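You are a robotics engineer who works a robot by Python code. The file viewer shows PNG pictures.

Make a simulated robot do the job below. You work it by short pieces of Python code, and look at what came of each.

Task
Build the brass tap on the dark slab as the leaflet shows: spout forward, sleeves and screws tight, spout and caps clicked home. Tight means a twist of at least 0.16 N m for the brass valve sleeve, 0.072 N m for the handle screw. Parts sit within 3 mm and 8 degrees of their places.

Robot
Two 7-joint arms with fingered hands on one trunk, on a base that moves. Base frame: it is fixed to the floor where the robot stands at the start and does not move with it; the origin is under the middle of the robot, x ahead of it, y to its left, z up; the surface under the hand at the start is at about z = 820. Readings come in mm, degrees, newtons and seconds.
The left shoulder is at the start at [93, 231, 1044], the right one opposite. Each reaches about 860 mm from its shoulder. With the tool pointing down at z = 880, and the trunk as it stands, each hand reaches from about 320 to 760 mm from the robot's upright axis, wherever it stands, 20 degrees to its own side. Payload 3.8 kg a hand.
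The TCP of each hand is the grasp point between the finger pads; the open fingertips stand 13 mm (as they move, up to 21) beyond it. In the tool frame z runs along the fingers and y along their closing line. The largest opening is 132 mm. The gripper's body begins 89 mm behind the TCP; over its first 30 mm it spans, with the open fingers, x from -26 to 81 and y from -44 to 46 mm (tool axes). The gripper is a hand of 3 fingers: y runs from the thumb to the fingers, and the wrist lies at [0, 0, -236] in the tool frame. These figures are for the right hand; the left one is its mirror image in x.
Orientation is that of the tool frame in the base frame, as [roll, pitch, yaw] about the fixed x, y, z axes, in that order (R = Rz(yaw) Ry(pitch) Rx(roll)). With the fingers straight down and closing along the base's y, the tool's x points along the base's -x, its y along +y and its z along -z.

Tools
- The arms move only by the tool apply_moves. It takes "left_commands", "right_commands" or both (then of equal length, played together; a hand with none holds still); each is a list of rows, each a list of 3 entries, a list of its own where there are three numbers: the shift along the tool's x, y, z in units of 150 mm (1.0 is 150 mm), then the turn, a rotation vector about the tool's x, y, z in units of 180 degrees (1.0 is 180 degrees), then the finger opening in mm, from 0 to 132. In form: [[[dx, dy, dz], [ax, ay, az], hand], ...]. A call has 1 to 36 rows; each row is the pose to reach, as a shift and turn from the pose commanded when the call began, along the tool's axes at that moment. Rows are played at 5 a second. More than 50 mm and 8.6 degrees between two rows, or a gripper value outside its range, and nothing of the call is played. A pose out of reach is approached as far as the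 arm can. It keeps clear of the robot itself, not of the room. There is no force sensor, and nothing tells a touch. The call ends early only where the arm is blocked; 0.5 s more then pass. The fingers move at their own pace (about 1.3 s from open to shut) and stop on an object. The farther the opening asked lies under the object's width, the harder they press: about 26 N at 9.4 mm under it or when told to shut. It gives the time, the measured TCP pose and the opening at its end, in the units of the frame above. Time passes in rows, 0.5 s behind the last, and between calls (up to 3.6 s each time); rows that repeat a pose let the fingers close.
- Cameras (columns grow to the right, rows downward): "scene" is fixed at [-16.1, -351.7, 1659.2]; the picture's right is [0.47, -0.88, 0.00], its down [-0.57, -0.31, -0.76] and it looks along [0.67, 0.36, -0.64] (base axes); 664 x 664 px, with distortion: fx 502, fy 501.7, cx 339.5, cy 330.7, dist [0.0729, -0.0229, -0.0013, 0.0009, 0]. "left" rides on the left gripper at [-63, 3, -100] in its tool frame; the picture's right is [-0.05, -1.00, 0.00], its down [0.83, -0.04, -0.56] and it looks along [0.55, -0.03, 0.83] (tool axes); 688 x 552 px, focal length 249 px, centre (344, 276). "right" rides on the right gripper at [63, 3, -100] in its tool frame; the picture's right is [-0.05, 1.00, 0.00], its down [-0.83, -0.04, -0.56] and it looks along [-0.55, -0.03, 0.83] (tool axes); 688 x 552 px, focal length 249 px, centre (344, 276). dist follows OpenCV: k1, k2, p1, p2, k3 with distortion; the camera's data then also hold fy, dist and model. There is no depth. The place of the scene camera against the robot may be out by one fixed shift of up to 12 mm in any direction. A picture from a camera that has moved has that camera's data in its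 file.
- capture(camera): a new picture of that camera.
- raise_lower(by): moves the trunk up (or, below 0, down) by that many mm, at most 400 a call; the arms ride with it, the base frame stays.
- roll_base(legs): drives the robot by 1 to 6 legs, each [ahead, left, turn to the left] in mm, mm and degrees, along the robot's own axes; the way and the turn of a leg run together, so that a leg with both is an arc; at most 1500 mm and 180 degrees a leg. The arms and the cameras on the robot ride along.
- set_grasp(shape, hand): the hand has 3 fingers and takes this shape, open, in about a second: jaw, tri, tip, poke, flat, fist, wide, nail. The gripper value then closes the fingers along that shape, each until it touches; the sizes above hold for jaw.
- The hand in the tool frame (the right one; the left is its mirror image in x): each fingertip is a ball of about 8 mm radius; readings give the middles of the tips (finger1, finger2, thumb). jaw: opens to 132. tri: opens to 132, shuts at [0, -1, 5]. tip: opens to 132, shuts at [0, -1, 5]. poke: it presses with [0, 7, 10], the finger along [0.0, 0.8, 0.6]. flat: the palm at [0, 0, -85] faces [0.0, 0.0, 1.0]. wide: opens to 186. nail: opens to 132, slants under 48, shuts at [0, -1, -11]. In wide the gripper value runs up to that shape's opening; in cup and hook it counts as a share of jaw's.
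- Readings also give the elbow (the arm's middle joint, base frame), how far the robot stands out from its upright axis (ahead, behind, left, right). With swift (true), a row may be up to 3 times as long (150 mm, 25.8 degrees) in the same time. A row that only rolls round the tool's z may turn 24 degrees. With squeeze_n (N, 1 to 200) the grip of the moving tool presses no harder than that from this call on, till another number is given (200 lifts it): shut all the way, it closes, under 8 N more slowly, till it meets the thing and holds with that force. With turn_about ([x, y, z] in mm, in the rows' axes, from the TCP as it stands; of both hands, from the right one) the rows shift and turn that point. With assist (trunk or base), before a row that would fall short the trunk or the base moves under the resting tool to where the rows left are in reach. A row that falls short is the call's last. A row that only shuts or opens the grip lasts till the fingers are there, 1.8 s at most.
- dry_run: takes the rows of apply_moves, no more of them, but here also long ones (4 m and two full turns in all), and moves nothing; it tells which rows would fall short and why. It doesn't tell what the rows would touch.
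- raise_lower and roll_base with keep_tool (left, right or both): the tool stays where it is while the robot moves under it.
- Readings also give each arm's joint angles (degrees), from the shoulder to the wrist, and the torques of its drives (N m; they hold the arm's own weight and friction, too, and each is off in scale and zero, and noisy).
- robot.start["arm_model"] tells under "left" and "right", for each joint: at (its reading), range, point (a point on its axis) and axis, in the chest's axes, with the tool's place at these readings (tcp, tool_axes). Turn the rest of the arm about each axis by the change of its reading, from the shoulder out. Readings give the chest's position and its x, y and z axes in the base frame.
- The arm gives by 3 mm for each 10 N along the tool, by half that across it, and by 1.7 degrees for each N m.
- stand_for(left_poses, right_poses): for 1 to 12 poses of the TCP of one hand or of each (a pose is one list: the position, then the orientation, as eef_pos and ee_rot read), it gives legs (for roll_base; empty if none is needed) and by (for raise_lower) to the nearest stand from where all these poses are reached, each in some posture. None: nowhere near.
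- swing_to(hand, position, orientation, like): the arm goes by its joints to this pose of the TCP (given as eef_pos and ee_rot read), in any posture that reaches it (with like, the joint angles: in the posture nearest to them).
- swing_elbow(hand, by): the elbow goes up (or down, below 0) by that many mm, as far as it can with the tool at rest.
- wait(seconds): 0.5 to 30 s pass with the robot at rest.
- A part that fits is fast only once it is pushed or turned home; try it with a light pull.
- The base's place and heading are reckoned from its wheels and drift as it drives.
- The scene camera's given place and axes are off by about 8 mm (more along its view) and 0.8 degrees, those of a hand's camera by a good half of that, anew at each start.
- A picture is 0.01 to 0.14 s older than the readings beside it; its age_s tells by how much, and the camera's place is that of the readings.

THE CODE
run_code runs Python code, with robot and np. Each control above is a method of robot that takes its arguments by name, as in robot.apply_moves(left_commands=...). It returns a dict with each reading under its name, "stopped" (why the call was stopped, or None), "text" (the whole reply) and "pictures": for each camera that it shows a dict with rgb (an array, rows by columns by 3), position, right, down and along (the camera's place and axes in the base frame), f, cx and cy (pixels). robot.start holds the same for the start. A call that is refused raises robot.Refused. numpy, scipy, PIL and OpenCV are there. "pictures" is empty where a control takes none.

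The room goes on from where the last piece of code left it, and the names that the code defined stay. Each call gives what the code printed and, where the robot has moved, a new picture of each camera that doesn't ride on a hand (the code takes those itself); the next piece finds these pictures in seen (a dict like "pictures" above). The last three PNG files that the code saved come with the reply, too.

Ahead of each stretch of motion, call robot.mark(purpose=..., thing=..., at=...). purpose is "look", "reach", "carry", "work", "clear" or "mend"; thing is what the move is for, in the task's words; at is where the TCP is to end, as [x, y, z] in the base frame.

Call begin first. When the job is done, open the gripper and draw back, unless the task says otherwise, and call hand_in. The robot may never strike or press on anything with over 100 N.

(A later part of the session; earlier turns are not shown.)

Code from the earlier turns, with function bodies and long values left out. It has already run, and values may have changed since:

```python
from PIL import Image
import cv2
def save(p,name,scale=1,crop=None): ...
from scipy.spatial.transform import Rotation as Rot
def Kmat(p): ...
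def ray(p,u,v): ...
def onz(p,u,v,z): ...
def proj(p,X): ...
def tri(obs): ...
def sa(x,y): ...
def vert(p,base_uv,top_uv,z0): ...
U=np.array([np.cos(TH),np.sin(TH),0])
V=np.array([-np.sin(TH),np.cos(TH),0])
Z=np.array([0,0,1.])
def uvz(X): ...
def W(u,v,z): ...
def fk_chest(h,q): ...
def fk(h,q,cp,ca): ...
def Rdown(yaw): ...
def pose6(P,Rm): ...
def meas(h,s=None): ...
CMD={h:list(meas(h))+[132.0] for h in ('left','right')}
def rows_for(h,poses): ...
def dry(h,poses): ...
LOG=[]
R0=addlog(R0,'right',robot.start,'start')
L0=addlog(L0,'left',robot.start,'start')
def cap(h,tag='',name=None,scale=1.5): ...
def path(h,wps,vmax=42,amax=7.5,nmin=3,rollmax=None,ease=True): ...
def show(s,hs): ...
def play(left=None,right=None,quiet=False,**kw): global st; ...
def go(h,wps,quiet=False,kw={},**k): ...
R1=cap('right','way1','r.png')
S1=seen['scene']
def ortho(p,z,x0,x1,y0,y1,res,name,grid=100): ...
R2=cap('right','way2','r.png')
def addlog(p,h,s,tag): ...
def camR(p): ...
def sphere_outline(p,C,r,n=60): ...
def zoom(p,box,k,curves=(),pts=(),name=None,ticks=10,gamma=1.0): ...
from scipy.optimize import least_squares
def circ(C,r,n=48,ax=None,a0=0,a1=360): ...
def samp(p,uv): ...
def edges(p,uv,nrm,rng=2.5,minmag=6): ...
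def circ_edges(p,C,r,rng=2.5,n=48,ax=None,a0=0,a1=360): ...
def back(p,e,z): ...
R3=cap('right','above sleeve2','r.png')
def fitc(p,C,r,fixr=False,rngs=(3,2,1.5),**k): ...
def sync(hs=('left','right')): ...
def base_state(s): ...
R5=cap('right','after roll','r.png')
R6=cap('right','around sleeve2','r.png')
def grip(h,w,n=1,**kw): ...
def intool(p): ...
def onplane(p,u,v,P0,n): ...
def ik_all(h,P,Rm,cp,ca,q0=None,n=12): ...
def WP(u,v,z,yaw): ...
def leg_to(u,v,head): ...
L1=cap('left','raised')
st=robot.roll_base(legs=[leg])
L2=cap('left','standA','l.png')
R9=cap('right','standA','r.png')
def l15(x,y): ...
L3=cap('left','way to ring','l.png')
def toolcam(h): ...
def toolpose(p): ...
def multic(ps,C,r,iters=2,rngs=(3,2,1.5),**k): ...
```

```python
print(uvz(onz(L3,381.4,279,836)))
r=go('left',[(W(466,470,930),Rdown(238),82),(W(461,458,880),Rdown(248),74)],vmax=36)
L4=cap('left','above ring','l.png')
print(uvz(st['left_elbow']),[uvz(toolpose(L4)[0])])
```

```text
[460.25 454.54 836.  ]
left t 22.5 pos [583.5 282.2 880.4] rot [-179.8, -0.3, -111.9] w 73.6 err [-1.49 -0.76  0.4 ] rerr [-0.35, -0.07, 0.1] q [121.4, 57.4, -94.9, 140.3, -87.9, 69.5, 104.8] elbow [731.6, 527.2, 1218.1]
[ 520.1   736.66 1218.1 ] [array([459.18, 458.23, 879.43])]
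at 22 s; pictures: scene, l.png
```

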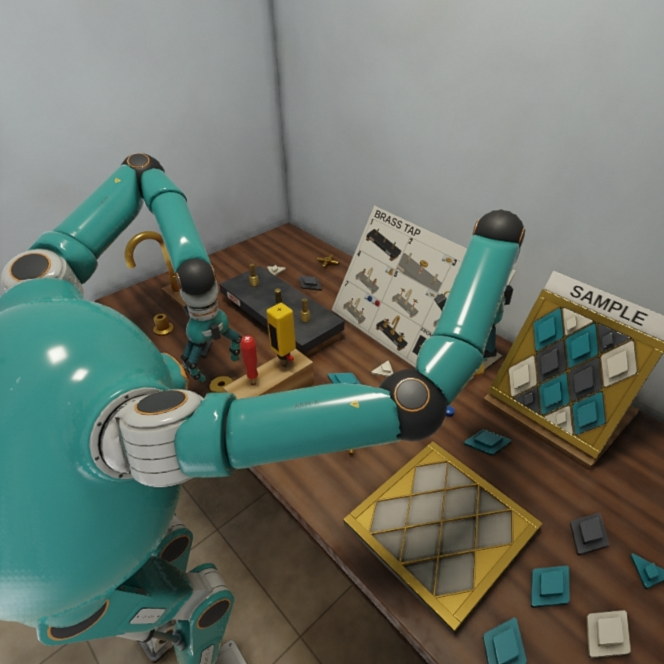

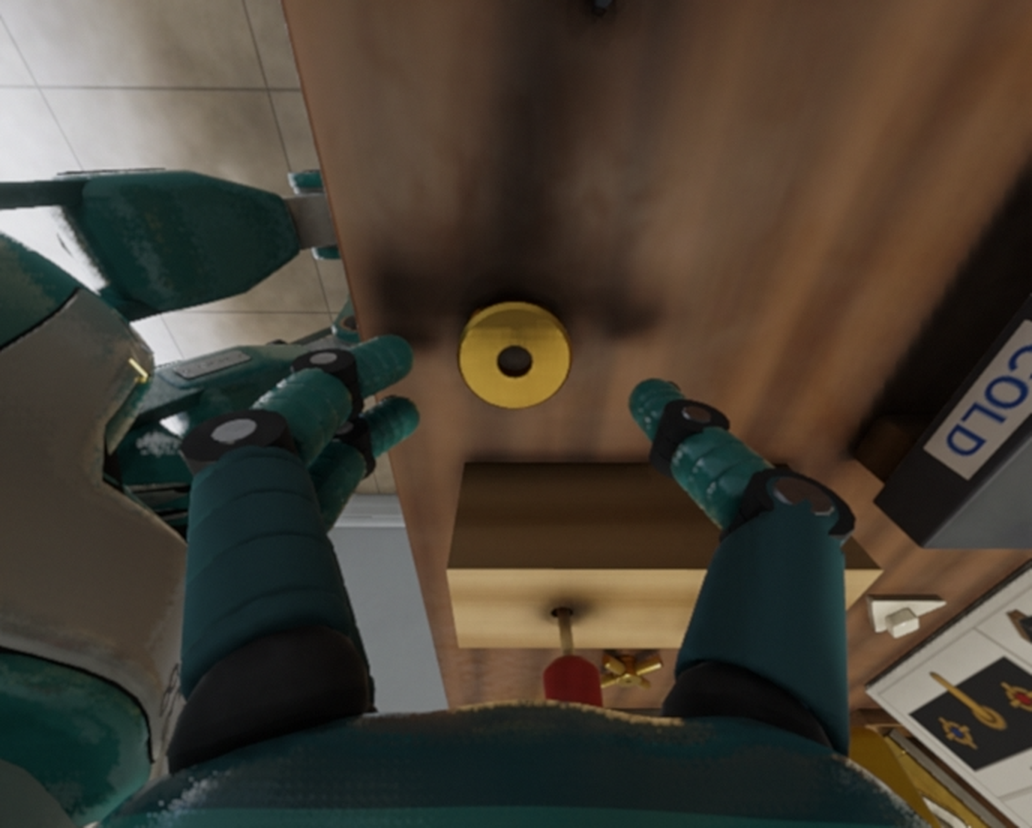

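```python
X_,res=tri([(L2,471.7,225.5),(L3,381.4,279),(L4,*l15(515,361))]);print(uvz(X_),res)
C,res,rr=multic([L2,L3,L4],X_,7.7);print(uvz(C),res,rr)
for z in (830,833,836,839):
    print(z,[ (uvz(a[0]),a[1:]) for a in [fitc(p,onz(p,*uv,z),7.7) for p,uv in ((L2,(471.7,225.5)),(L3,(381.4,279)),(L4,l15(515,361)))]])
tl=toolcam('left')
zoom(L4,(295,190,395,285),10,name='a.png',gamma=0.8)
ims=[zoom(p,(130,205,540,305),3,[sphere_outline(tl,t,8) for t in p['tips']],ticks=20,gamma=0.7) for p in (L2,L3,L4)]
Image.fromarray(np.vstack(ims)).save('b.png')
for nm,a,b,c in [('slab FR',l15(880,164),l15(829,362),l15(923,547)),('block corner',l15(780,386),l15(603,514),l15(446,568)),('block corner2',l15(869,198),l15(803,396),l15(880,569)),('block foot',l15(752,358),l15(593,467),l15(465,463))]:
    X_,res=tri([(L2,*a),(L3,*b),(L4,*c)]);print(nm,uvz(X_),res)
```

```text
[458.57 451.92 831.75] [2.0, 0.2, 2.0]
[458.26 451.86 832.01] [2.1, 0.5, 2.1] [(7.26, 0.07, 48), (7.41, 0.13, 48), (7.67, 0.04, 48)]
830 [(array([456.91, 452.97, 830.  ]), (7.29, 0.07, 48)), (array([458.06, 450.77, 830.  ]), (7.46, 0.14, 48)), (array([458.56, 448.6 , 830.  ]), (7.78, 0.04, 48))]
833 [(array([458.08, 454.64, 833.  ]), (7.24, 0.07, 48)), (array([459.12, 452.6 , 833.  ]), (7.38, 0.13, 48)), (array([458.57, 450.06, 833.  ]), (7.62, 0.04, 48))]
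836 [(array([459.25, 456.31, 836.  ]), (7.19, 0.07, 48)), (array([460.18, 454.43, 836.  ]), (7.31, 0.13, 48)), (array([458.59, 451.52, 836.  ]), (7.47, 0.04, 48))]
839 [(array([460.42, 457.99, 839.  ]), (7.14, 0.07, 48)), (array([461.24, 456.27, 839.  ]), (7.23, 0.13, 48)), (array([458.6 , 452.97, 839.  ]), (7.31, 0.04, 48))]
slab FR [641.49 379.44 874.27] [1.3, 1.5, 0.2]
block corner [430.21 387.58 892.06] [2.6, 0.6, 2.1]
block corner2 [614.46 378.84 884.57] [2.6, 2.2, 0.5]
block foot [431.57 385.01 825.5 ] [0.1, 0.4, 0.5]
at 22 s; pictures: a.png, b.png
```

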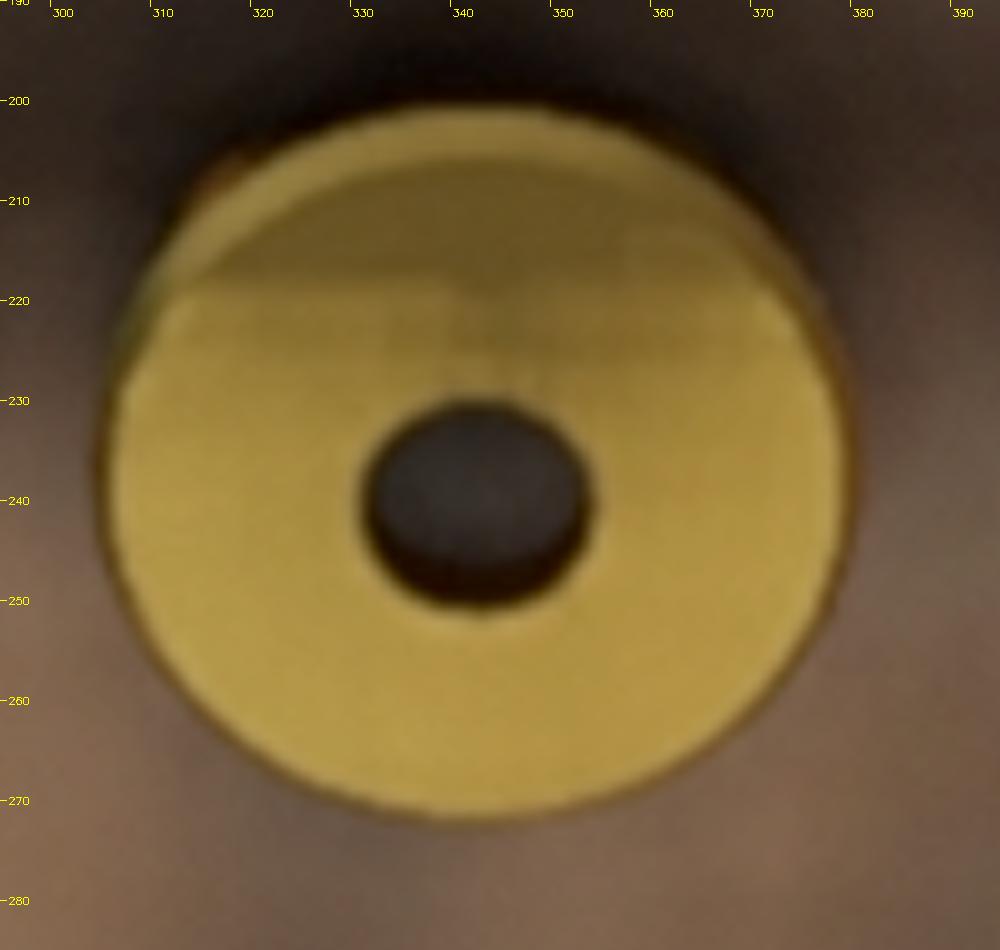

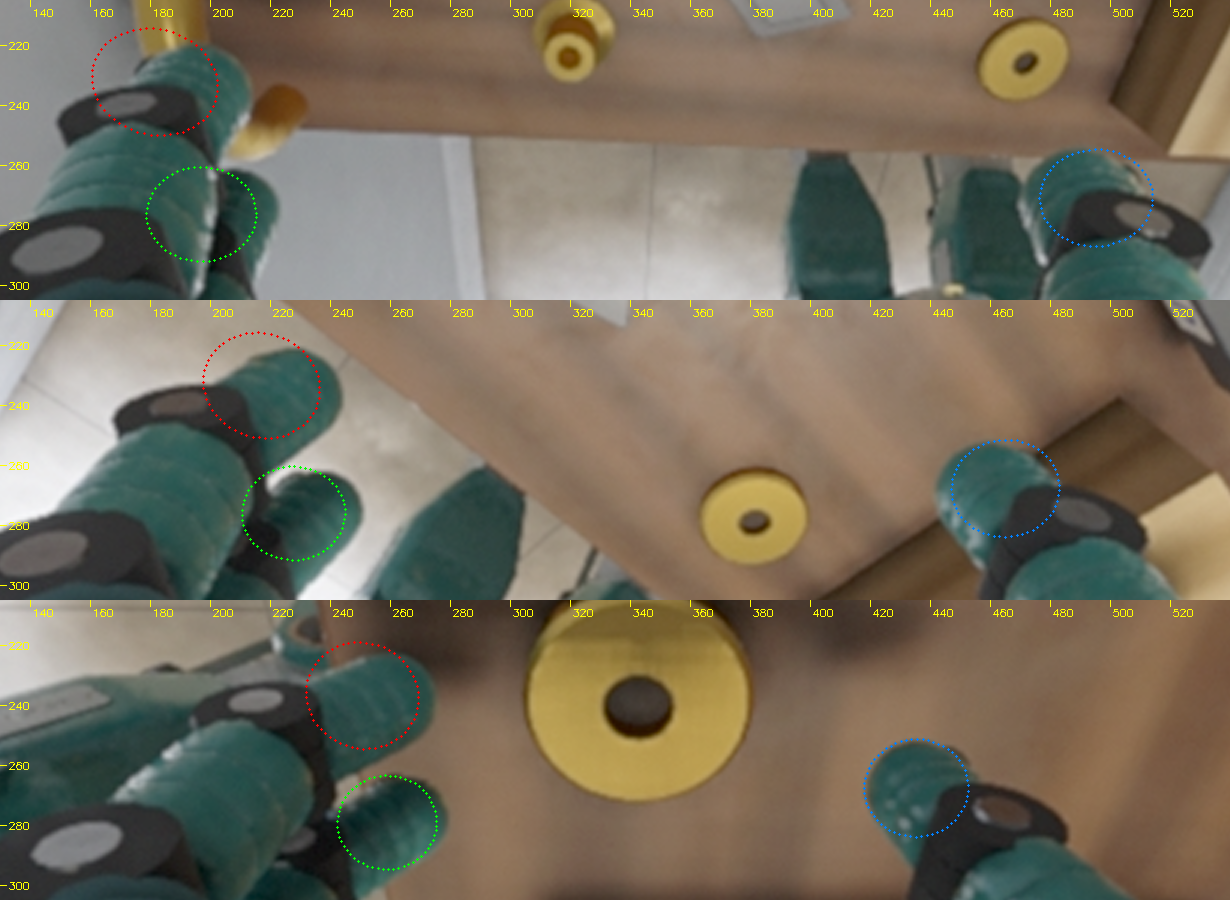

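```python
def mountcam(h,m):
    t=toolcam(h);Rm=Rot.from_rotvec(np.radians(m[3:6])).as_matrix()@camR(t)
    return dict(position=t['position']+m[:3],right=Rm[:,0],down=Rm[:,1],along=Rm[:,2],f=249.3,cx=344.,cy=276.)
def tip_edges(p,m,rv=7.3,rng=3):
    c=mountcam(p['hand'],m);out=[]
    for k,t in enumerate(p['tips']):
        o=sphere_outline(c,t,rv,73)[:-1];cen=o.mean(0);d=o-cen;n=d/np.linalg.norm(d,axis=1)[:,None]
        side=1 if cen[0]<344 else -1
        ang=np.degrees(np.arctan2(n[:,1],n[:,0]*side))
        sel=(ang>-95)&(ang<25) if k!=1 else (ang>-70)&(ang<25)
        e,mg=edges(p,o[sel],n[sel],rng,minmag=4);out.append(e[mg>0])
    return out
def tip_res(p,E,m,rv,dt=None):
    c=mountcam(p['hand'],m);res=[]
    for k,(t,e) in enumerate(zip(p['tips'],E)):
        w=np.c_[(e-[344,276])/249.3,np.ones(len(e))]@camR(c).T;w/=np.linalg.norm(w,axis=1)[:,None]
        tt=t+(dt[k] if dt is not None else 0)
        d=tt-c['position'];res.append(np.linalg.norm(d-(w@d)[:,None]*w,axis=1)-rv)
    return np.concatenate(res)
TP={'left':[L0,L2,L3,L4],'right':[R0,R1,R2,R3,R5,R6]}
MT={'left':np.array([-2.5,0.5,-4,0,0,0.]),'right':np.array([0,-0.5,2.,0,0,0])}
rv=7.3
for rng in (4,2.5,2):
    TE={h:[tip_edges(p,MT[h],rv,rng) for p in TP[h]] for h in TP}
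    def f(x):
        out=[]
        for i,h in enumerate(('left','right')):
            m=x[6*i:6*i+6]
            out+=[tip_res(p,E,m,x[12])/0.4/3 for p,E in zip(TP[h],TE[h])]+[m[:3]/3,m[3:]/0.3]
        return np.concatenate(out)
    s=least_squares(f,np.r_[MT['left'],MT['right'],rv],loss='soft_l1',f_scale=0.5)
    MT={'left':s.x[:6],'right':s.x[6:12]};rv=s.x[12];print(MT,rv,np.median(np.abs(s.fun))*1.2)
ims=[zoom(p,(130,205,540,305),3,[sphere_outline(mountcam(p['hand'],MT[p['hand']]),t,rv) for t in p['tips']],ticks=20,gamma=0.7) for p in (L2,L4,R0,R6)]
Image.fromarray(np.vstack(ims)).save('b.png')
```

```text
{'left': array([-3.53,  1.32, -5.92,  0.22,  0.05,  0.13]), 'right': array([ 0.11, -1.13,  2.52,  0.36,  0.09, -0.69])} 7.689509866896726 0.3539470493586112
{'left': array([-3.59,  1.11, -6.69,  0.12, -0.1 ,  0.15]), 'right': array([ 0.34, -1.29,  2.19,  0.33,  0.08, -0.81])} 7.6493346375955475 0.36320591365667765
{'left': array([-3.71,  0.71, -6.64,  0.  , -0.11,  0.11]), 'right': array([ 0.27, -1.52,  2.54,  0.25,  0.07, -0.89])} 7.794102599341818 0.30590292181116396
at 22 s; pictures: b.png
```

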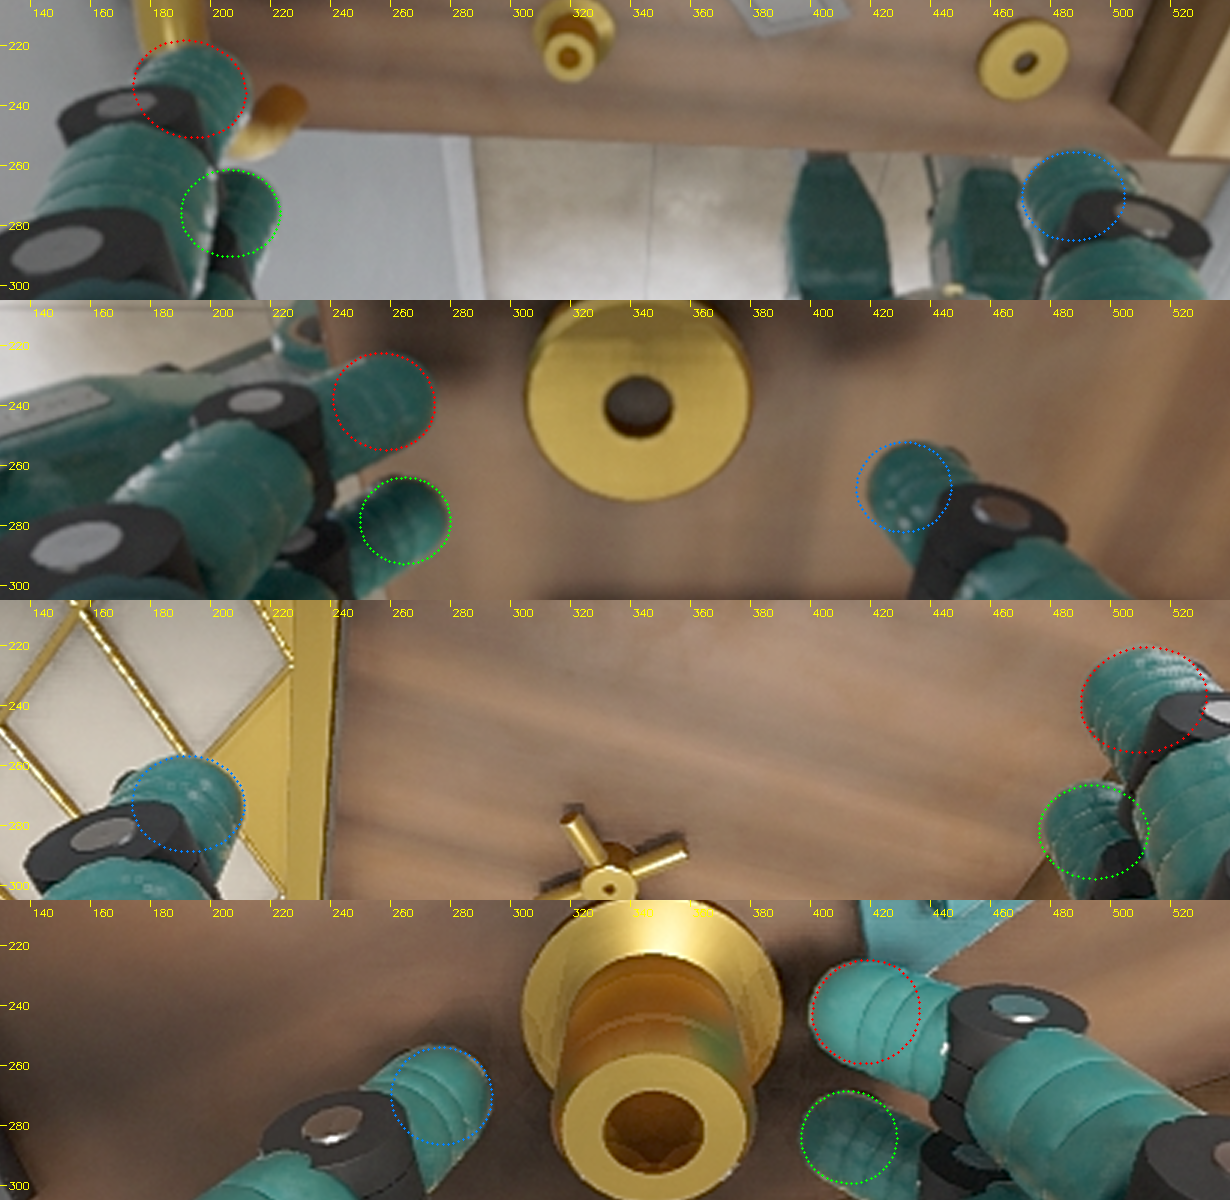

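```python
import copy
Q=np.array([U,V,Z]).T   # table coords -> base
PAR={}   # name -> value ; PRI name -> (mean, sigma)
PRI={}
def setp(n,v,sig=50.,mean=None): PAR[n]=float(v);PRI[n]=(float(v) if mean is None else mean,sig)
for h in ('left','right'):
    for i in range(6): setp(f'm_{h}{i}',MT[h][i],3.5 if i<3 else 0.4,0.)
setp('rv',7.7,0.3)
CUR={}   # name -> function(P,t) -> points in table coords
def rect(n,u,v,z,a,lu,lv):
    for k,x in zip(('u','v','z','a','lu','lv'),(u,v,z,a,lu,lv)): setp(n+'_'+k,x)
    def corner(P,su,sv):
        c,s=np.cos(np.radians(P[n+'_a'])),np.sin(np.radians(P[n+'_a']));du,dv=su*P[n+'_lu']/2,sv*P[n+'_lv']/2
        return np.array([P[n+'_u']+c*du-s*dv,P[n+'_v']+s*du+c*dv,P[n+'_z']])
    for e,(p,q) in dict(F=((-1,-1),(-1,1)),B=((1,-1),(1,1)),R=((-1,-1),(1,-1)),L=((-1,1),(1,1))).items():
        CUR[n+'.'+e]=lambda P,t,p=p,q=q: corner(P,*p)+np.outer(0.04+0.92*t,corner(P,*q)-corner(P,*p))
def circle(n,pu,pv,pz,pr):
    CUR[n]=lambda P,t: np.array([P[pu],P[pv],P[pz]])+P[pr]*np.c_[np.cos(2*np.pi*t),np.sin(2*np.pi*t),0*t]
def disc(n,u,v,z,*rs):
    for k,x in zip('uvz',(u,v,z)): setp(n+'_'+k,x)
    for i,r_ in enumerate(rs): setp(f'{n}_r{i}',r_);circle(f'{n}.{i}',n+'_u',n+'_v',n+'_z',f'{n}_r{i}')
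def mount(h,P=None):
    P=P or PAR;return np.array([P[f'm_{h}{i}'] for i in range(6)])
def pid(p):
    if 'id' not in p: p['id']=[i for i,q in enumerate(LOG) if q is p][0]
    return p['id']
STAND={}
def standkey(p): return 'S%d_%d'%(round(p['base'][0]/4),round(p['base'][1]/4)) if 'stand' not in p else p['stand']
def truetool(p,P=None):
    P=P or PAR;i=pid(p)
    if 'T0' not in p: p['T0']=toolpose(p)
    T,Rm=p['T0']
    if f'n{i}_0' in P:
        n=np.array([P[f'n{i}_{k}'] for k in range(6)]);T=T+n[:3];Rm=Rot.from_rotvec(np.radians(n[3:])).as_matrix()@Rm
    s=standkey(p)
    if s+'_0' in P:
        Rz=Rot.from_euler('z',P[s+'_2'],degrees=True).as_matrix();c=np.array([800.,300,0])
        T=Rz@(T-c)+c+[P[s+'_0'],P[s+'_1'],0];Rm=Rz@Rm
    return T,Rm
def cam(p,P=None):
    T,Rm=truetool(p,P);c=mountcam(p['hand'],mount(p['hand'],P));Rc=Rm@camR(c)
    q=dict(position=T+Rm@c['position'],right=Rc[:,0],down=Rc[:,1],along=Rc[:,2],f=249.3,cx=344.,cy=276.,rgb=p['rgb'])
    if 'f32' not in p: p['f32']=np.asarray(p['rgb']).astype(np.float32)
    q['f32']=p['f32'];return q
def tcam(p,P=None):   # camera in table coordinates
    q=cam(p,P)
    for k in ('position','right','down','along'): q[k]=Q.T@q[k]
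    return q
def hcam(p):   # camera in the tool frame
    q=mountcam(p['hand'],mount(p['hand']));q['rgb']=p['rgb'];return q
def handmask(p):
    if 'mask' in p: return p['mask']
    c=hcam(p);m=np.zeros((552,688),np.uint8)
    for t in p['tips']:
        sg=np.sign(t[1]) if abs(t[1])>1 else 1;y=abs(t[1])
        ch=[(t,9),(np.array([t[0],sg*(y*0.85+26),-12]),13),(np.array([t[0],sg*(y*0.6+36),-42]),15),(np.array([t[0],sg*40,-85]),16)]
        for (a,ra),(b,rb) in zip(ch[:-1],ch[1:]):
            pts=np.vstack([sphere_outline(c,a,ra,16),sphere_outline(c,b,rb,16)]);pts=pts[np.abs(pts).max(1)<5000]
            cv2.fillConvexPoly(m,cv2.convexHull(pts.astype(np.int32)),1)
    m[465:]=1 if p['hand']=='left' else m[465:];m[540:]=1
    p['mask']=m;return m
OBS={}  # (pid,curve) -> (t, edge pts, normals)
def observe(p,names,rng=3,step=3.0,minmag=4,tr=None):
    c=tcam(p);m=handmask(p)
    for n in names:
        t0,t1=tr or (0,1)
        uv=proj(c,CUR[n](PAR,np.linspace(t0,t1,40))@np.eye(3));ok=(np.abs(uv).max(1)<2000)
        L=np.linalg.norm(np.diff(uv[ok],axis=0),axis=1).sum() if ok.sum()>1 else 0
        t=np.linspace(t0,t1,int(np.clip(L/step,16,60)),endpoint=False)
        uv=proj(c,CUR[n](PAR,t));tg=proj(c,CUR[n](PAR,t+1e-3))-uv
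        ok=(uv[:,0]>4)&(uv[:,0]<683)&(uv[:,1]>4)&(uv[:,1]<547)
        ok[ok]&=m[uv[ok,1].astype(int),uv[ok,0].astype(int)]==0
        OBS.pop((pid(p),n),None)
        if ok.sum()<4: continue
        t,uv,tg=t[ok],uv[ok],tg[ok];tg/=np.linalg.norm(tg,axis=1)[:,None];nr=np.c_[tg[:,1],-tg[:,0]]
        e,mg=edges(c,uv,nr,rng,minmag);k=mg>0
        if k.sum()>=4: OBS[(pid(p),n)]=(t[k],e[k],nr[k])
def use(p,st_=0.35,sr=0.06):
    i=pid(p)
    if f'n{i}_0' not in PAR:
        for k in range(6): setp(f'n{i}_{k}',0,st_ if k<3 else sr)
def residuals(P,ids,tips=True,detail=False):
    out=[];det={}
    for i in ids:
        c=tcam(LOG[i],P)
        for (j,n),(t,e,nr) in OBS.items():
            if j!=i: continue
            d=((proj(c,CUR[n](P,t))-e)*nr).sum(1);det[(i,n)]=d
            w=1/0.3/np.sqrt(max(1,len(t)/8))
            out.append(w*d/(1+(d/0.6)**2)**0.35)
    if tips:
        for h in TP:
            out+=[(lambda d: d/(1+(d/0.6)**2)**0.3)(tip_res(p,E,mount(h,P),P['rv']))/0.4/3 for p,E in zip(TP[h],TE[h])]
    return det if detail else np.concatenate(out)
def solve(free=None,ids=None,tips=True,nfev=15):
    ids=ids or sorted({i for i,n in OBS})
    names=[n for n in PAR if (free is None or free(n)) and not (n[0]=='n' and n[1].isdigit() and int(n[1:].split('_')[0]) not in ids)]
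    mu=np.array([PRI[n][0] for n in names]);sg=np.array([PRI[n][1] for n in names])
    x=np.array([PAR[n] for n in names])
    def parts(P):
        return [residuals(P,[i],False) if any(j==i for j,_ in OBS) else np.zeros(0) for i in ids]+[residuals(P,[],True) if tips else np.zeros(0)]
    lam=1e-4
    for it in range(nfev):
        P=dict(PAR);P.update(zip(names,x));r0=parts(P);off=np.r_[0,np.cumsum([len(a) for a in r0])];rr=np.concatenate(r0)
        J=np.zeros((len(rr),len(x)))
        for k,n in enumerate(names):
            P2=dict(P);P2[n]+=1e-3
            if n[0]=='n' and n[1].isdigit(): which=[ids.index(int(n[1:].split('_')[0]))]
            elif n.startswith('m_'): which=[a for a,i in enumerate(ids) if LOG[i]['hand'][0]==n[2]]+[len(ids)]
            elif n=='rv': which=[len(ids)]
            elif n[0]=='S': which=[a for a,i in enumerate(ids) if standkey(LOG[i])==n.rsplit('_',1)[0]]
            else:
                pre=n.split('_')[0];which=[a for a,i in enumerate(ids) if any(j==i and (c.split('.')[0]==pre or pre in DEP.get(c.split('.')[0],())) for j,c in OBS)]
            for a in which:
                if off[a+1]==off[a]: continue
                r1=residuals(P2,[ids[a]],False) if a<len(ids) else residuals(P2,[],True)
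                J[off[a]:off[a+1],k]=(r1-r0[a])/1e-3
        H=J.T@J+np.diag(1/sg**2);g=J.T@rr+(x-mu)/sg**2;c0=rr@rr+(((x-mu)/sg)**2).sum()
        for tr_ in range(8):
            dx=-np.linalg.solve(H+lam*np.diag(np.diag(H)),g);P.update(zip(names,x+dx));r1=np.concatenate(parts(P));c1=r1@r1+(((x+dx-mu)/sg)**2).sum()
            if c1<c0: lam=max(lam/10,1e-9);x=x+dx;break
            lam*=10
        if c0-c1<0.05: break
    PAR.update(zip(names,x));global SD
    SD=dict(zip(names,np.sqrt(np.diag(np.linalg.inv(H)))));return round(c1,1),len(rr),it
DEP={}
def rep(*pre):
    for q in pre: print(q,{n[len(q):]:f'{PAR[n]:.2f}±{SD.get(n,0):.2f}' for n in PAR if n.startswith(q)})
def report(ids=None):
    d=residuals(PAR,ids or sorted({i for i,n in OBS}),detail=True)
    print('; '.join(f'{i}:{n} {np.median(x):.2f}/{np.median(np.abs(x)):.2f}({len(x)})' for (i,n),x in d.items()))
def overlay(p,names=None,box=(0,0,688,552),k=1.6,name='a.png',gamma=0.8,ticks=50):
    c=tcam(p);names=names or list(CUR)
    return zoom(p,box,k,[np.clip(proj(c,CUR[n](PAR,np.linspace(0,1,40))),-2000,2000) for n in names],name=name,ticks=ticks,gamma=gamma)
for p in LOG: p['stand']='S0' if p['base'][0]<10 else ('S1' if p['base'][0]<100 else 'SA')
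for s_ in ('S0','S1'):
    for k,sg in enumerate((6,6,0.7)): setp(f'{s_}_{k}',0,sg)
def T3(*obs):
    return tri([(tcam(p),*uv) for p,uv in obs])
print(T3((L2,(471.7,225.5)),(L3,(381.4,279)),(L4,l15(515,361))))
for nm,a,b,c in [('slab FR',l15(880,164),l15(829,362),l15(923,547)),('block corner',l15(780,386),l15(603,514),l15(446,568)),('block corner2',l15(869,198),l15(803,396),l15(880,569)),('block foot',l15(752,358),l15(593,467),l15(465,463))]:
    print(nm,T3((L2,a),(L3,b),(L4,c)))
print(onz(tcam(L2),*l15(472,144),878),onz(tcam(L2),*l15(946,203),890),onz(tcam(L2),*l15(1020,-200),878))
for nm,a,b in [('mid',l15(725,29),l15(898,24)),('cold',l15(917,28),l15(1015,238)),('sleeve',l15(482,338),l15(287,173))]: print(nm,T3((L2,a),(L3,b)))
im=np.asarray(L4['rgb']).copy();im[handmask(L4)>0]//=2;im2=np.asarray(R2['rgb']).copy();im2[handmask(R2)>0]//=2;Image.fromarray(np.hstack([im,im2])).save('a.png')
```

```text
(array([458.09, 449.24, 827.98]), [0.4, 0.6, 0.4])
slab FR (array([645.15, 379.  , 878.03]), [2.0, 1.7, 0.3])
block corner (array([428.23, 381.93, 890.56]), [1.3, 0.8, 0.7])
block corner2 (array([617.87, 378.13, 888.19]), [1.9, 1.8, 0.1])
block foot (array([427.76, 375.16, 815.81]), [0.8, 1.0, 0.5])
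[646.84 736.62 878.  ] [617.38 310.15 890.  ] [828.8  396.41 878.  ]
mid (array([716.01, 556.38, 912.48]), [0.2, 0.2])
cold (array([714.48, 444.96, 939.58]), [0.8, 0.8])
sleeve (array([466.53, 731.85, 867.19]), [0.7, 0.7])
at 22 s; pictures: a.png
```

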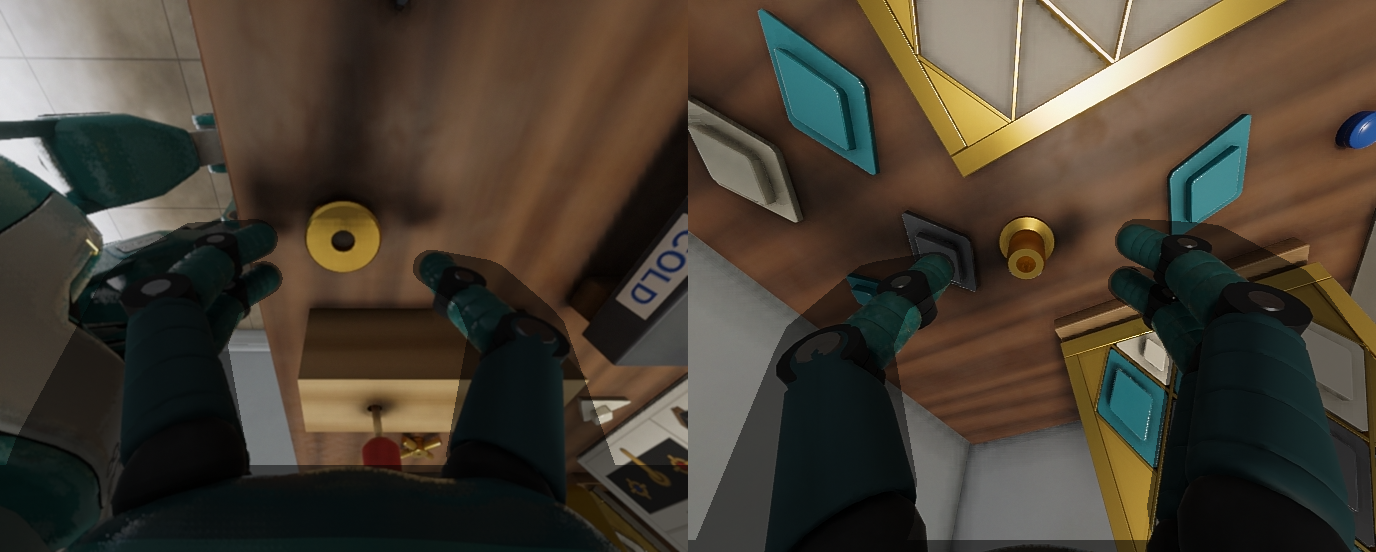

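```python
rect('slab',716,558,878,-0.3,140,358)
rect('block',523,345,889,-1.0,190,70)
disc('ring',458.1,449.5,828.5,7.7)
disc('mid',716,556.4,912.5,6.6)
disc('cold',714.5,445,939.6,2.0)
disc('sl1',466.5,731.8,867.2,7.6,14)
setp('edge_u',0);setp('edge_a',0);setp('edge_z',825,5)
CUR['edge.0']=lambda P,t: np.c_[P['edge_u']+np.tan(np.radians(P['edge_a']))*(t*900-500),t*900,0*t+P['edge_z']]
print([onz(tcam(L2),*l15(*q),825) for q in ((350,374),(900,393))],[onz(tcam(L4),*l15(*q),825) for q in ((285,20),(445,690))])
PAR['edge_u']=390
for p in (L2,L3,L4): use(p)
Image.fromarray(np.vstack([overlay(L2,box=(100,0,688,330),k=2,name=None),overlay(L3,box=(100,0,688,380),k=2,name=None)])).save('a.png')
overlay(L4,name='b.png')
```

```text
[array([391.56, 914.08, 825.  ]), array([386.59, 154.41, 825.  ])] [array([388.42, 561.3 , 825.  ]), array([386.12,  77.03, 825.  ])]
at 22 s; pictures: a.png, b.png
```

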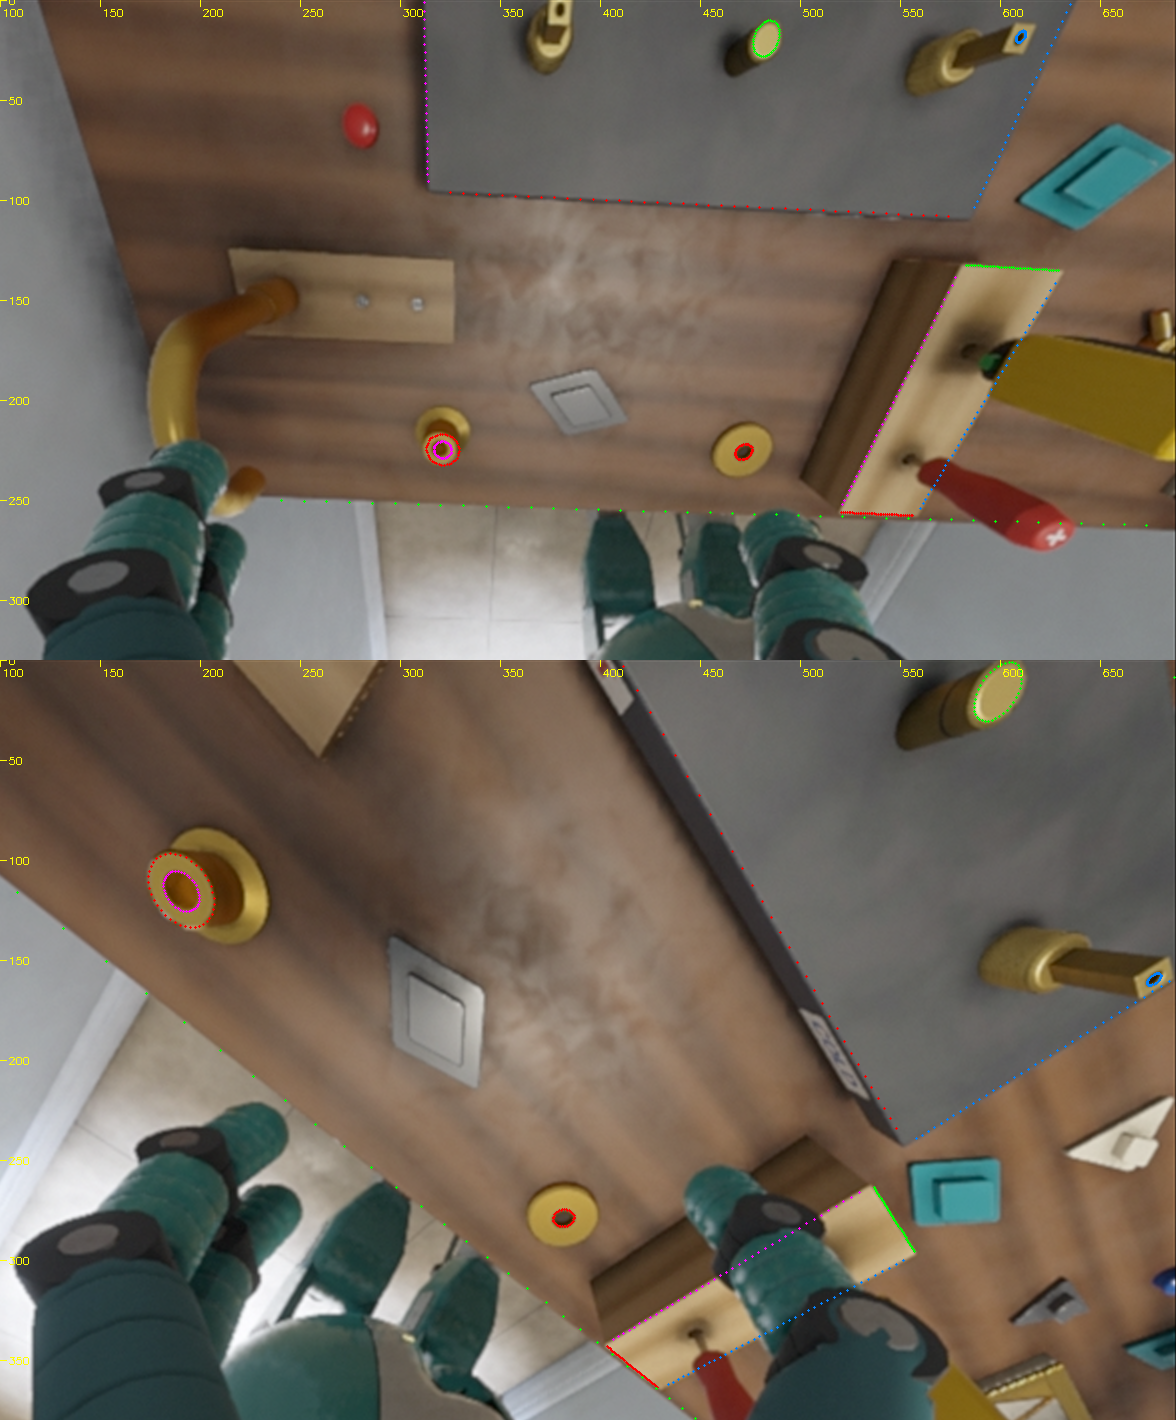

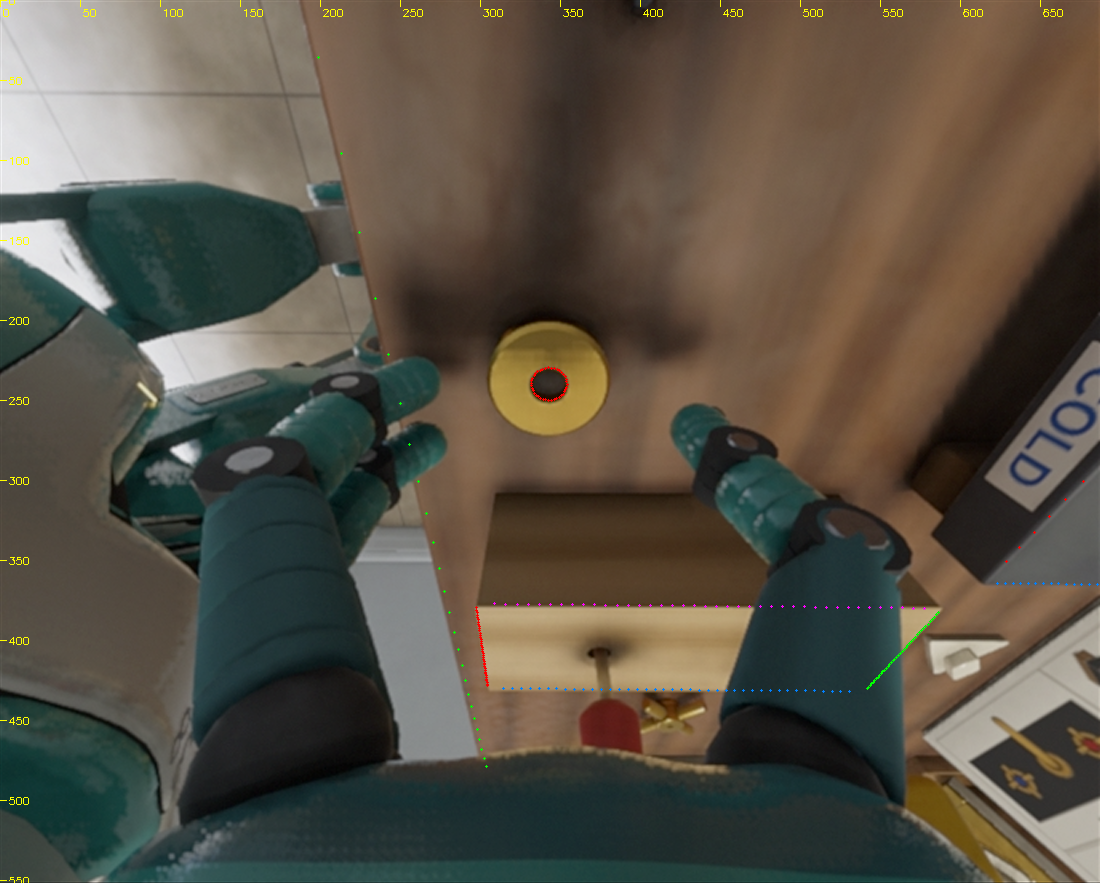

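```python
import time
PAR['edge_u']=388.5;PAR['edge_a']=0.3;PRI['edge_u']=(388,50)
VIS={pid(L2):['slab.F','slab.L','slab.R','block.F','block.B','block.L','block.R','ring.0','mid.0','cold.0','sl1.0','sl1.1','edge.0'],
     pid(L3):['slab.F','slab.R','block.F','block.B','block.L','block.R','ring.0','mid.0','cold.0','sl1.0','sl1.1','edge.0'],
     pid(L4):['slab.F','slab.R','block.F','block.B','block.L','block.R','ring.0','edge.0']}
def refit(rngs=(2.5,1.5),ids=None,reobs=None,**k):
    t=time.time()
    for rng in rngs:
        for i in (reobs or ids or VIS): observe(LOG[i],VIS[i],rng)
        o=solve(ids=ids,**k)
    print(o,round(time.time()-t,1),'s')
refit((3,2,1.5))
rep('m_left','slab_','block_','ring_','mid_','cold_','sl1_','edge_');report()
for i in VIS: rep(f'n{i}_')
```

```text
(163.1, 1405, 3) 2.6 s
m_left {'0': '-4.45±0.30', '1': '1.04±0.26', '2': '-6.47±0.47', '3': '0.07±0.07', '4': '0.18±0.07', '5': '-0.06±0.11'}
slab_ {'u': '729.57±21.82', 'v': '557.55±0.54', 'z': '878.93±0.66', 'a': '-0.35±0.13', 'lu': '168.55±43.65', 'lv': '358.30±0.58'}
block_ {'u': '523.25±0.49', 'v': '344.99±0.77', 'z': '890.42±0.71', 'a': '-0.38±0.17', 'lu': '190.22±0.40', 'lv': '70.80±0.26'}
ring_ {'u': '457.76±0.39', 'v': '449.15±0.60', 'z': '829.98±1.01', 'r0': '8.01±0.08'}
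mid_ {'u': '713.34±0.44', 'v': '558.44±0.49', 'z': '917.18±0.82', 'r0': '6.69±0.07'}
cold_ {'u': '713.13±0.47', 'v': '448.57±0.60', 'z': '942.45±0.72', 'r0': '2.03±0.06'}
sl1_ {'u': '463.43±0.73', 'v': '734.45±0.51', 'z': '860.53±1.48', 'r0': '7.42±0.09', 'r1': '14.41±0.12'}
edge_ {'u': '385.61±1.11', 'a': '0.37±0.12', 'z': '820.19±2.26'}
13:slab.F 0.16/0.24(46); 13:slab.L -0.02/0.06(28); 13:slab.R 0.03/0.07(34); 13:block.F -0.09/0.09(16); 13:block.B -0.06/0.09(16); 13:block.L 0.01/0.05(42); 13:block.R -0.01/0.06(29); 13:ring.0 -0.31/0.31(16); 13:mid.0 -0.13/0.23(16); 13:cold.0 -0.06/0.10(16); 13:sl1.0 -0.24/0.24(16); 13:sl1.1 0.07/0.12(16); 13:edge.0 0.02/0.20(49); 15:slab.F -0.11/0.13(47); 15:slab.R 0.01/0.05(39); 15:block.F 0.05/0.05(15); 15:block.B 0.04/0.04(8); 15:block.L -0.01/0.04(24); 15:block.R 0.02/0.06(15); 15:ring.0 -0.18/0.18(16); 15:mid.0 0.07/0.16(22); 15:cold.0 0.01/0.13(16); 15:sl1.0 0.12/0.13(18); 15:sl1.1 0.00/0.20(33); 15:edge.0 0.03/0.19(49); 16:slab.F 0.01/0.06(9); 16:slab.R -0.03/0.04(16); 16:block.F -0.01/0.06(16); 16:block.L -0.01/0.07(34); 16:block.R -0.06/0.08(38); 16:ring.0 0.19/0.19(23); 16:edge.0 -0.02/0.09(29)
n13_ {'0': '0.07±0.30', '1': '-0.19±0.30', '2': '-0.41±0.31', '3': '0.02±0.05', '4': '-0.01±0.05', '5': '0.05±0.04'}
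n15_ {'0': '0.25±0.24', '1': '0.37±0.25', '2': '0.42±0.25', '3': '0.03±0.05', '4': '-0.00±0.05', '5': '0.01±0.04'}
n16_ {'0': '-0.29±0.31', '1': '-0.17±0.31', '2': '0.02±0.30', '3': '-0.03±0.05', '4': '-0.02±0.05', '5': '-0.05±0.05'}
at 22 s; pictures: none, as the robot has not moved
```

```python
def here(p):
    T,Rm=truetool(p);return Q.T@T,Rm
def tilt(Rm): return np.degrees(np.arcsin(-(Q.T@Rm[:,2])[:2]))
def yawof(Rm): return np.degrees(np.arctan2(Rm[1,0],Rm[0,0]))%360
def resync(p):
    T,Rm=truetool(p);h=p['hand'];CMD[h][0]=T.copy();CMD[h][1]=Rm.copy()
def look(h,tag='',name=None,stand=None):
    p=cap(h,tag,name);p['stand']=stand or CURSTAND
    T,Rm=truetool(p);print(tag,'#',pid(p),'tool uvz',Q.T@T,'err uvz',Q.T@(T-CMD[h][0]),'tilt',tilt(Rm),'yaw',round(yawof(Rm),2),'w',p['width'])
    return p
CURSTAND='SA'
resync(L4)
robot.mark(purpose='reach',thing='brass ring (flange) for the spout',at=[float(x) for x in W(457.8,449.2,834)])
r=go('left',[(W(457.8,449.5,850),Rdown(248),69),(W(457.8,449.2,834.5),Rdown(248),68)],vmax=12)
L5=look('left','around ring','l.png');print(L5['tips'],st['left_joint torques'])
a=fitc(tcam(L5),[457.8,449.2,830],8,rngs=(6,3,2));print(a)
```

```text
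left t 23.9 pos [581.5 274.4 835.4] rot [-179.8, -0.3, -112.0] w 68.5 err [ 2.4  -1.28  0.9 ] rerr [-0.35, -0.07, 0.0] q [116.8, 52.4, -99.2, 138.1, -96.7, 67.3, 108.4] elbow [736.3, 502.4, 1189.2]
around ring # 17 tool uvz [458.97 451.11 834.89] err uvz [1.17 1.91 0.39] tilt [-0.08  0.18] yaw 247.97 w 68.5
[[-11.6  42.4   5. ]
 [ 12.2  41.6   5.5]
 [ -0.2 -42.7   4.6]] [8.92, 2.05, 4.31, 0.52, -0.07, 0.03, 0.1]
(array([457.13, 450.25, 830.  ]), 8.31, 0.03, 48)
at 24 s; pictures: scene, l.png
```

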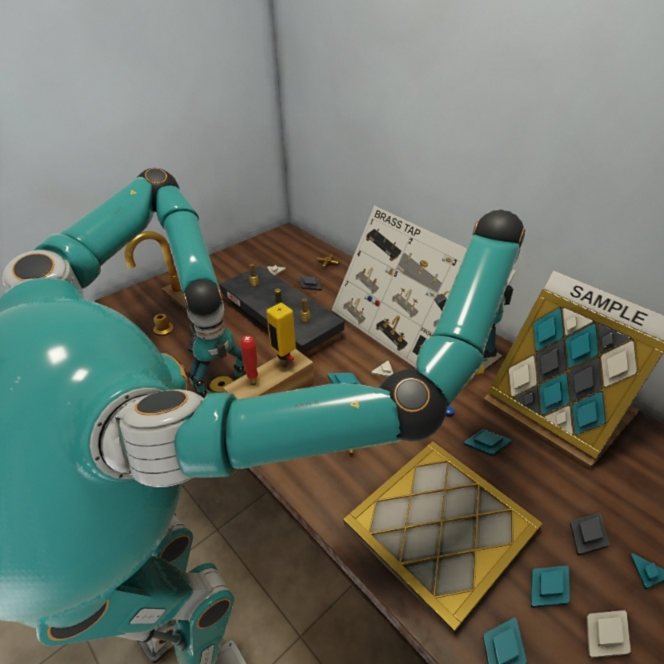

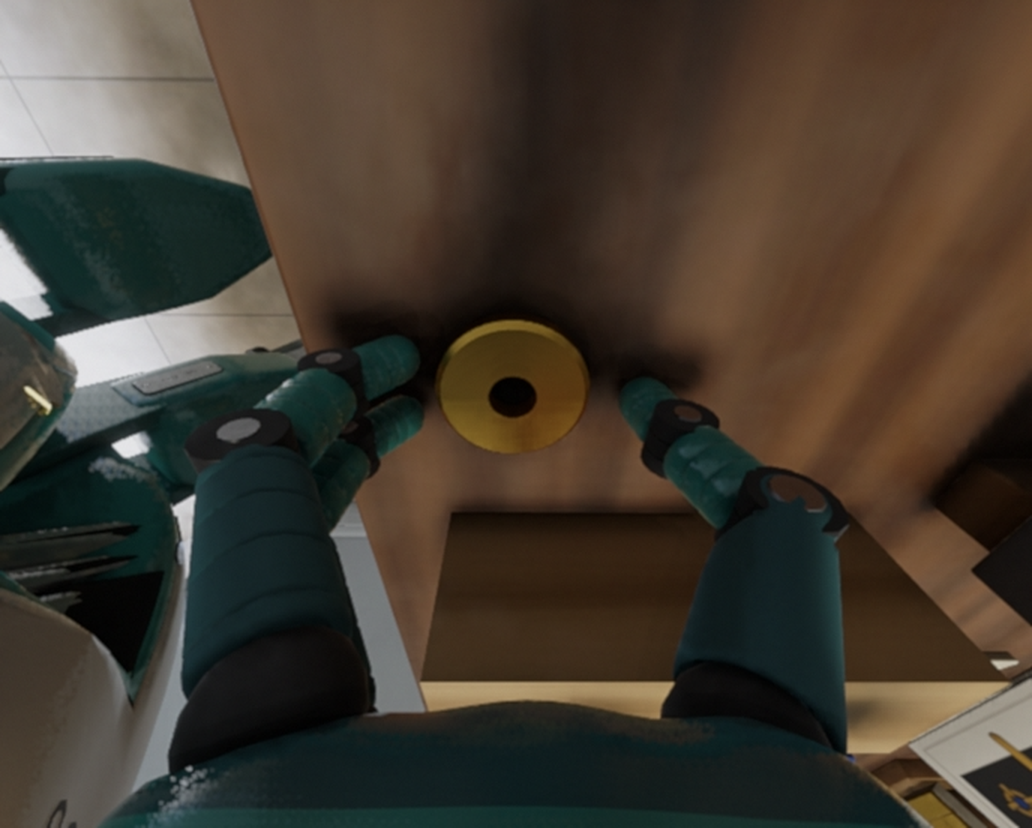

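```python
use(L5);VIS[pid(L5)]=['ring.0','block.L','edge.0']
setp('ring_r1',24.5);circle('ring.1','ring_u','ring_v','ring_z','ring_r1')
TP['left'].append(L5);TE['left'].append(tip_edges(L5,mount('left'),PAR['rv'],2))
refit((3,2,1.5),reobs=[pid(L5)])
rep('m_left','ring_','edge_',f'n{pid(L5)}_');report([pid(L4),pid(L5)])
c=tcam(L5);u_,v_,z_=PAR['ring_u'],PAR['ring_v'],PAR['ring_z']
zoom(c,(270,195,410,315),8,[proj(c,circ([u_,v_,z_],24)),proj(c,circ([u_,v_,z_-3],27)),proj(c,circ([u_,v_,z_-9],27))],name='a.png',gamma=0.5)
print(here(L5)[0])
```

```text
(190.6, 1538, 0) 1.5 s
m_left {'0': '-4.12±0.27', '1': '1.08±0.21', '2': '-6.40±0.45', '3': '0.07±0.05', '4': '0.15±0.06', '5': '0.04±0.10'}
ring_ {'u': '457.30±0.28', 'v': '449.67±0.53', 'z': '830.36±0.90', 'r0': '8.15±0.07', 'r1': '24.50±50.00'}
edge_ {'u': '385.83±0.75', 'a': '0.50±0.11', 'z': '821.44±1.41'}
n17_ {'0': '0.10±0.25', '1': '-0.68±0.26', '2': '-0.11±0.26', '3': '0.02±0.05', '4': '-0.02±0.05', '5': '0.03±0.05'}
16:slab.F 0.02/0.06(9); 16:slab.R -0.02/0.04(16); 16:block.F -0.01/0.06(16); 16:block.L -0.01/0.07(34); 16:block.R -0.08/0.11(38); 16:ring.0 -0.03/0.07(23); 16:edge.0 -0.02/0.09(29); 17:ring.0 0.24/0.24(30); 17:block.L 0.00/0.03(33); 17:edge.0 -0.03/0.08(18)
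[459.28 450.5  834.78]
at 24 s; pictures: a.png
```

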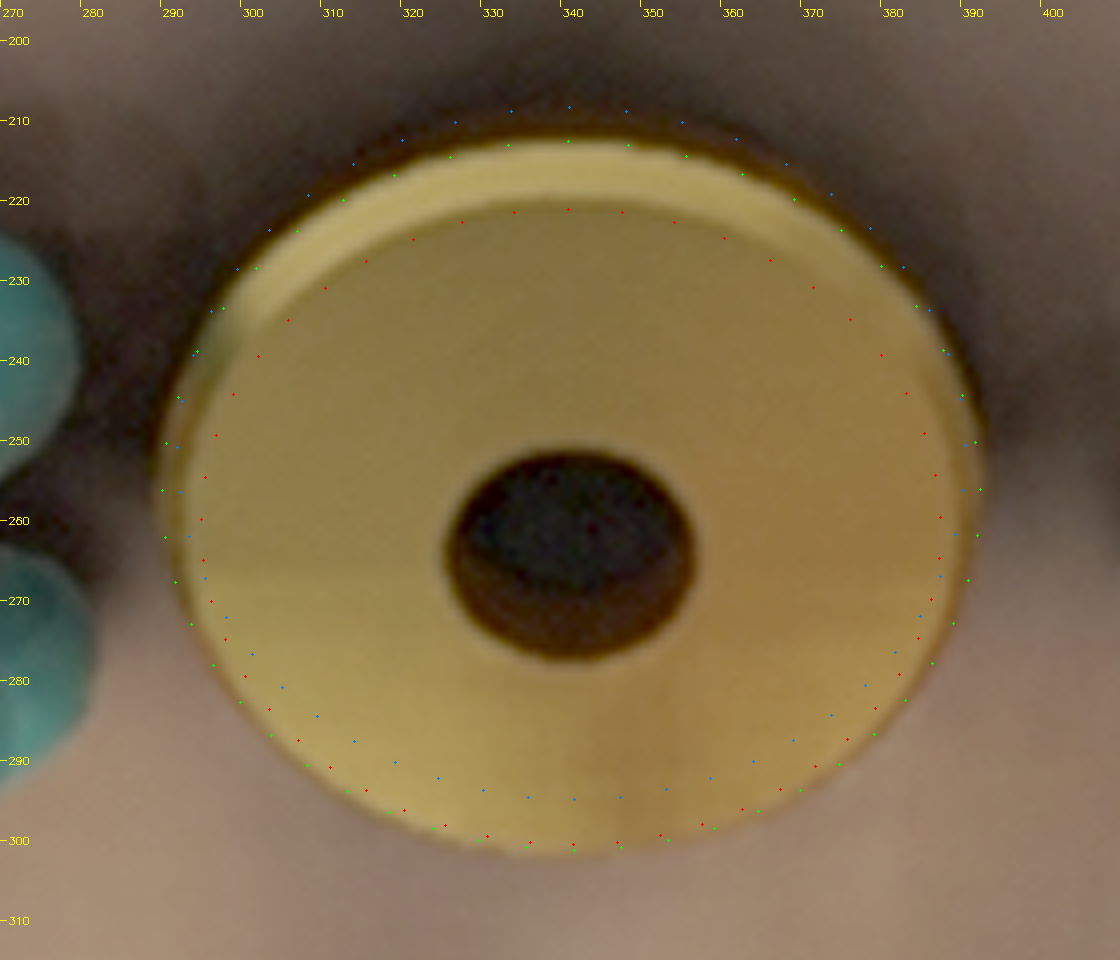

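```python
P=CMD['left'][0]+W(-1.5,-0.8,-1.5)
r=play(left=[(P,Rdown(248),68),(P,Rdown(248),68),(P,Rdown(248),30)],squeeze_n=15);print(r['left_fingertips'])
L6=look('left','ring gripped')
robot.mark(purpose='carry',thing='brass ring (flange) for the spout',at=[float(x) for x in W(713.3,558.4,890)])
r=go('left',[(P+[0,0,40],Rdown(248),30)],vmax=12);print(r['left_fingertips'])
L7=look('left','ring lifted','l.png')
for p in (L5,L6,L7):
    q=hcam(p);a=fitc(q,onz(q,341,264,4.5),8.25,rngs=(6,3,2));print(a)
Image.fromarray(np.hstack([zoom(p,(255,195,430,315),3.5,gamma=0.6) for p in (L6,L7)])).save('a.png')
```

```text
left t 25.5 pos [580.1 274.6 834.5] rot [-179.9, -0.3, -112.0] w 46.5 err [ 2.68 -0.81  1.5 ] rerr [-0.32, 0.02, 0.0] q [116.7, 52.2, -99.2, 138.4, -96.9, 67.3, 108.8] elbow [737.0, 501.3, 1189.4]
[[-11.8, 32.3, 5.5], [12.3, 30.8, 5.2], [-0.1, -31.3, 2.6]]
ring gripped # 18 tool uvz [458.1  450.22 834.17] err uvz [1.8  1.82 1.17] tilt [-0.06  0.16] yaw 247.98 w 46.5
left t 26.7 pos [577.9 274.9 873.4] rot [179.7, 0.2, -112.0] w 29.8 err [ 0.48 -0.51  0.4 ] rerr [0.3, 0.2, 0.0] q [120.9, 54.4, -94.9, 139.3, -88.7, 69.6, 106.8] elbow [734.1, 512.3, 1214.8]
[[-11.9, 21.5, 4.6], [11.6, 21.8, 5.0], [-0.4, -24.0, 3.8]]
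ring lifted # 19 tool uvz [455.66 447.97 872.51] err uvz [-0.64 -0.43 -0.49] tilt [ 0.08 -0.09] yaw 248.04 w 29.8
(array([0.92, 1.97, 4.5 ]), 8.26, 0.03, 48)
(array([0.79, 0.74, 4.5 ]), 8.34, 0.03, 48)
(array([0.42, 2.16, 4.5 ]), 8.25, 9.9, 3)
at 27 s; pictures: scene, l.png, a.png
```

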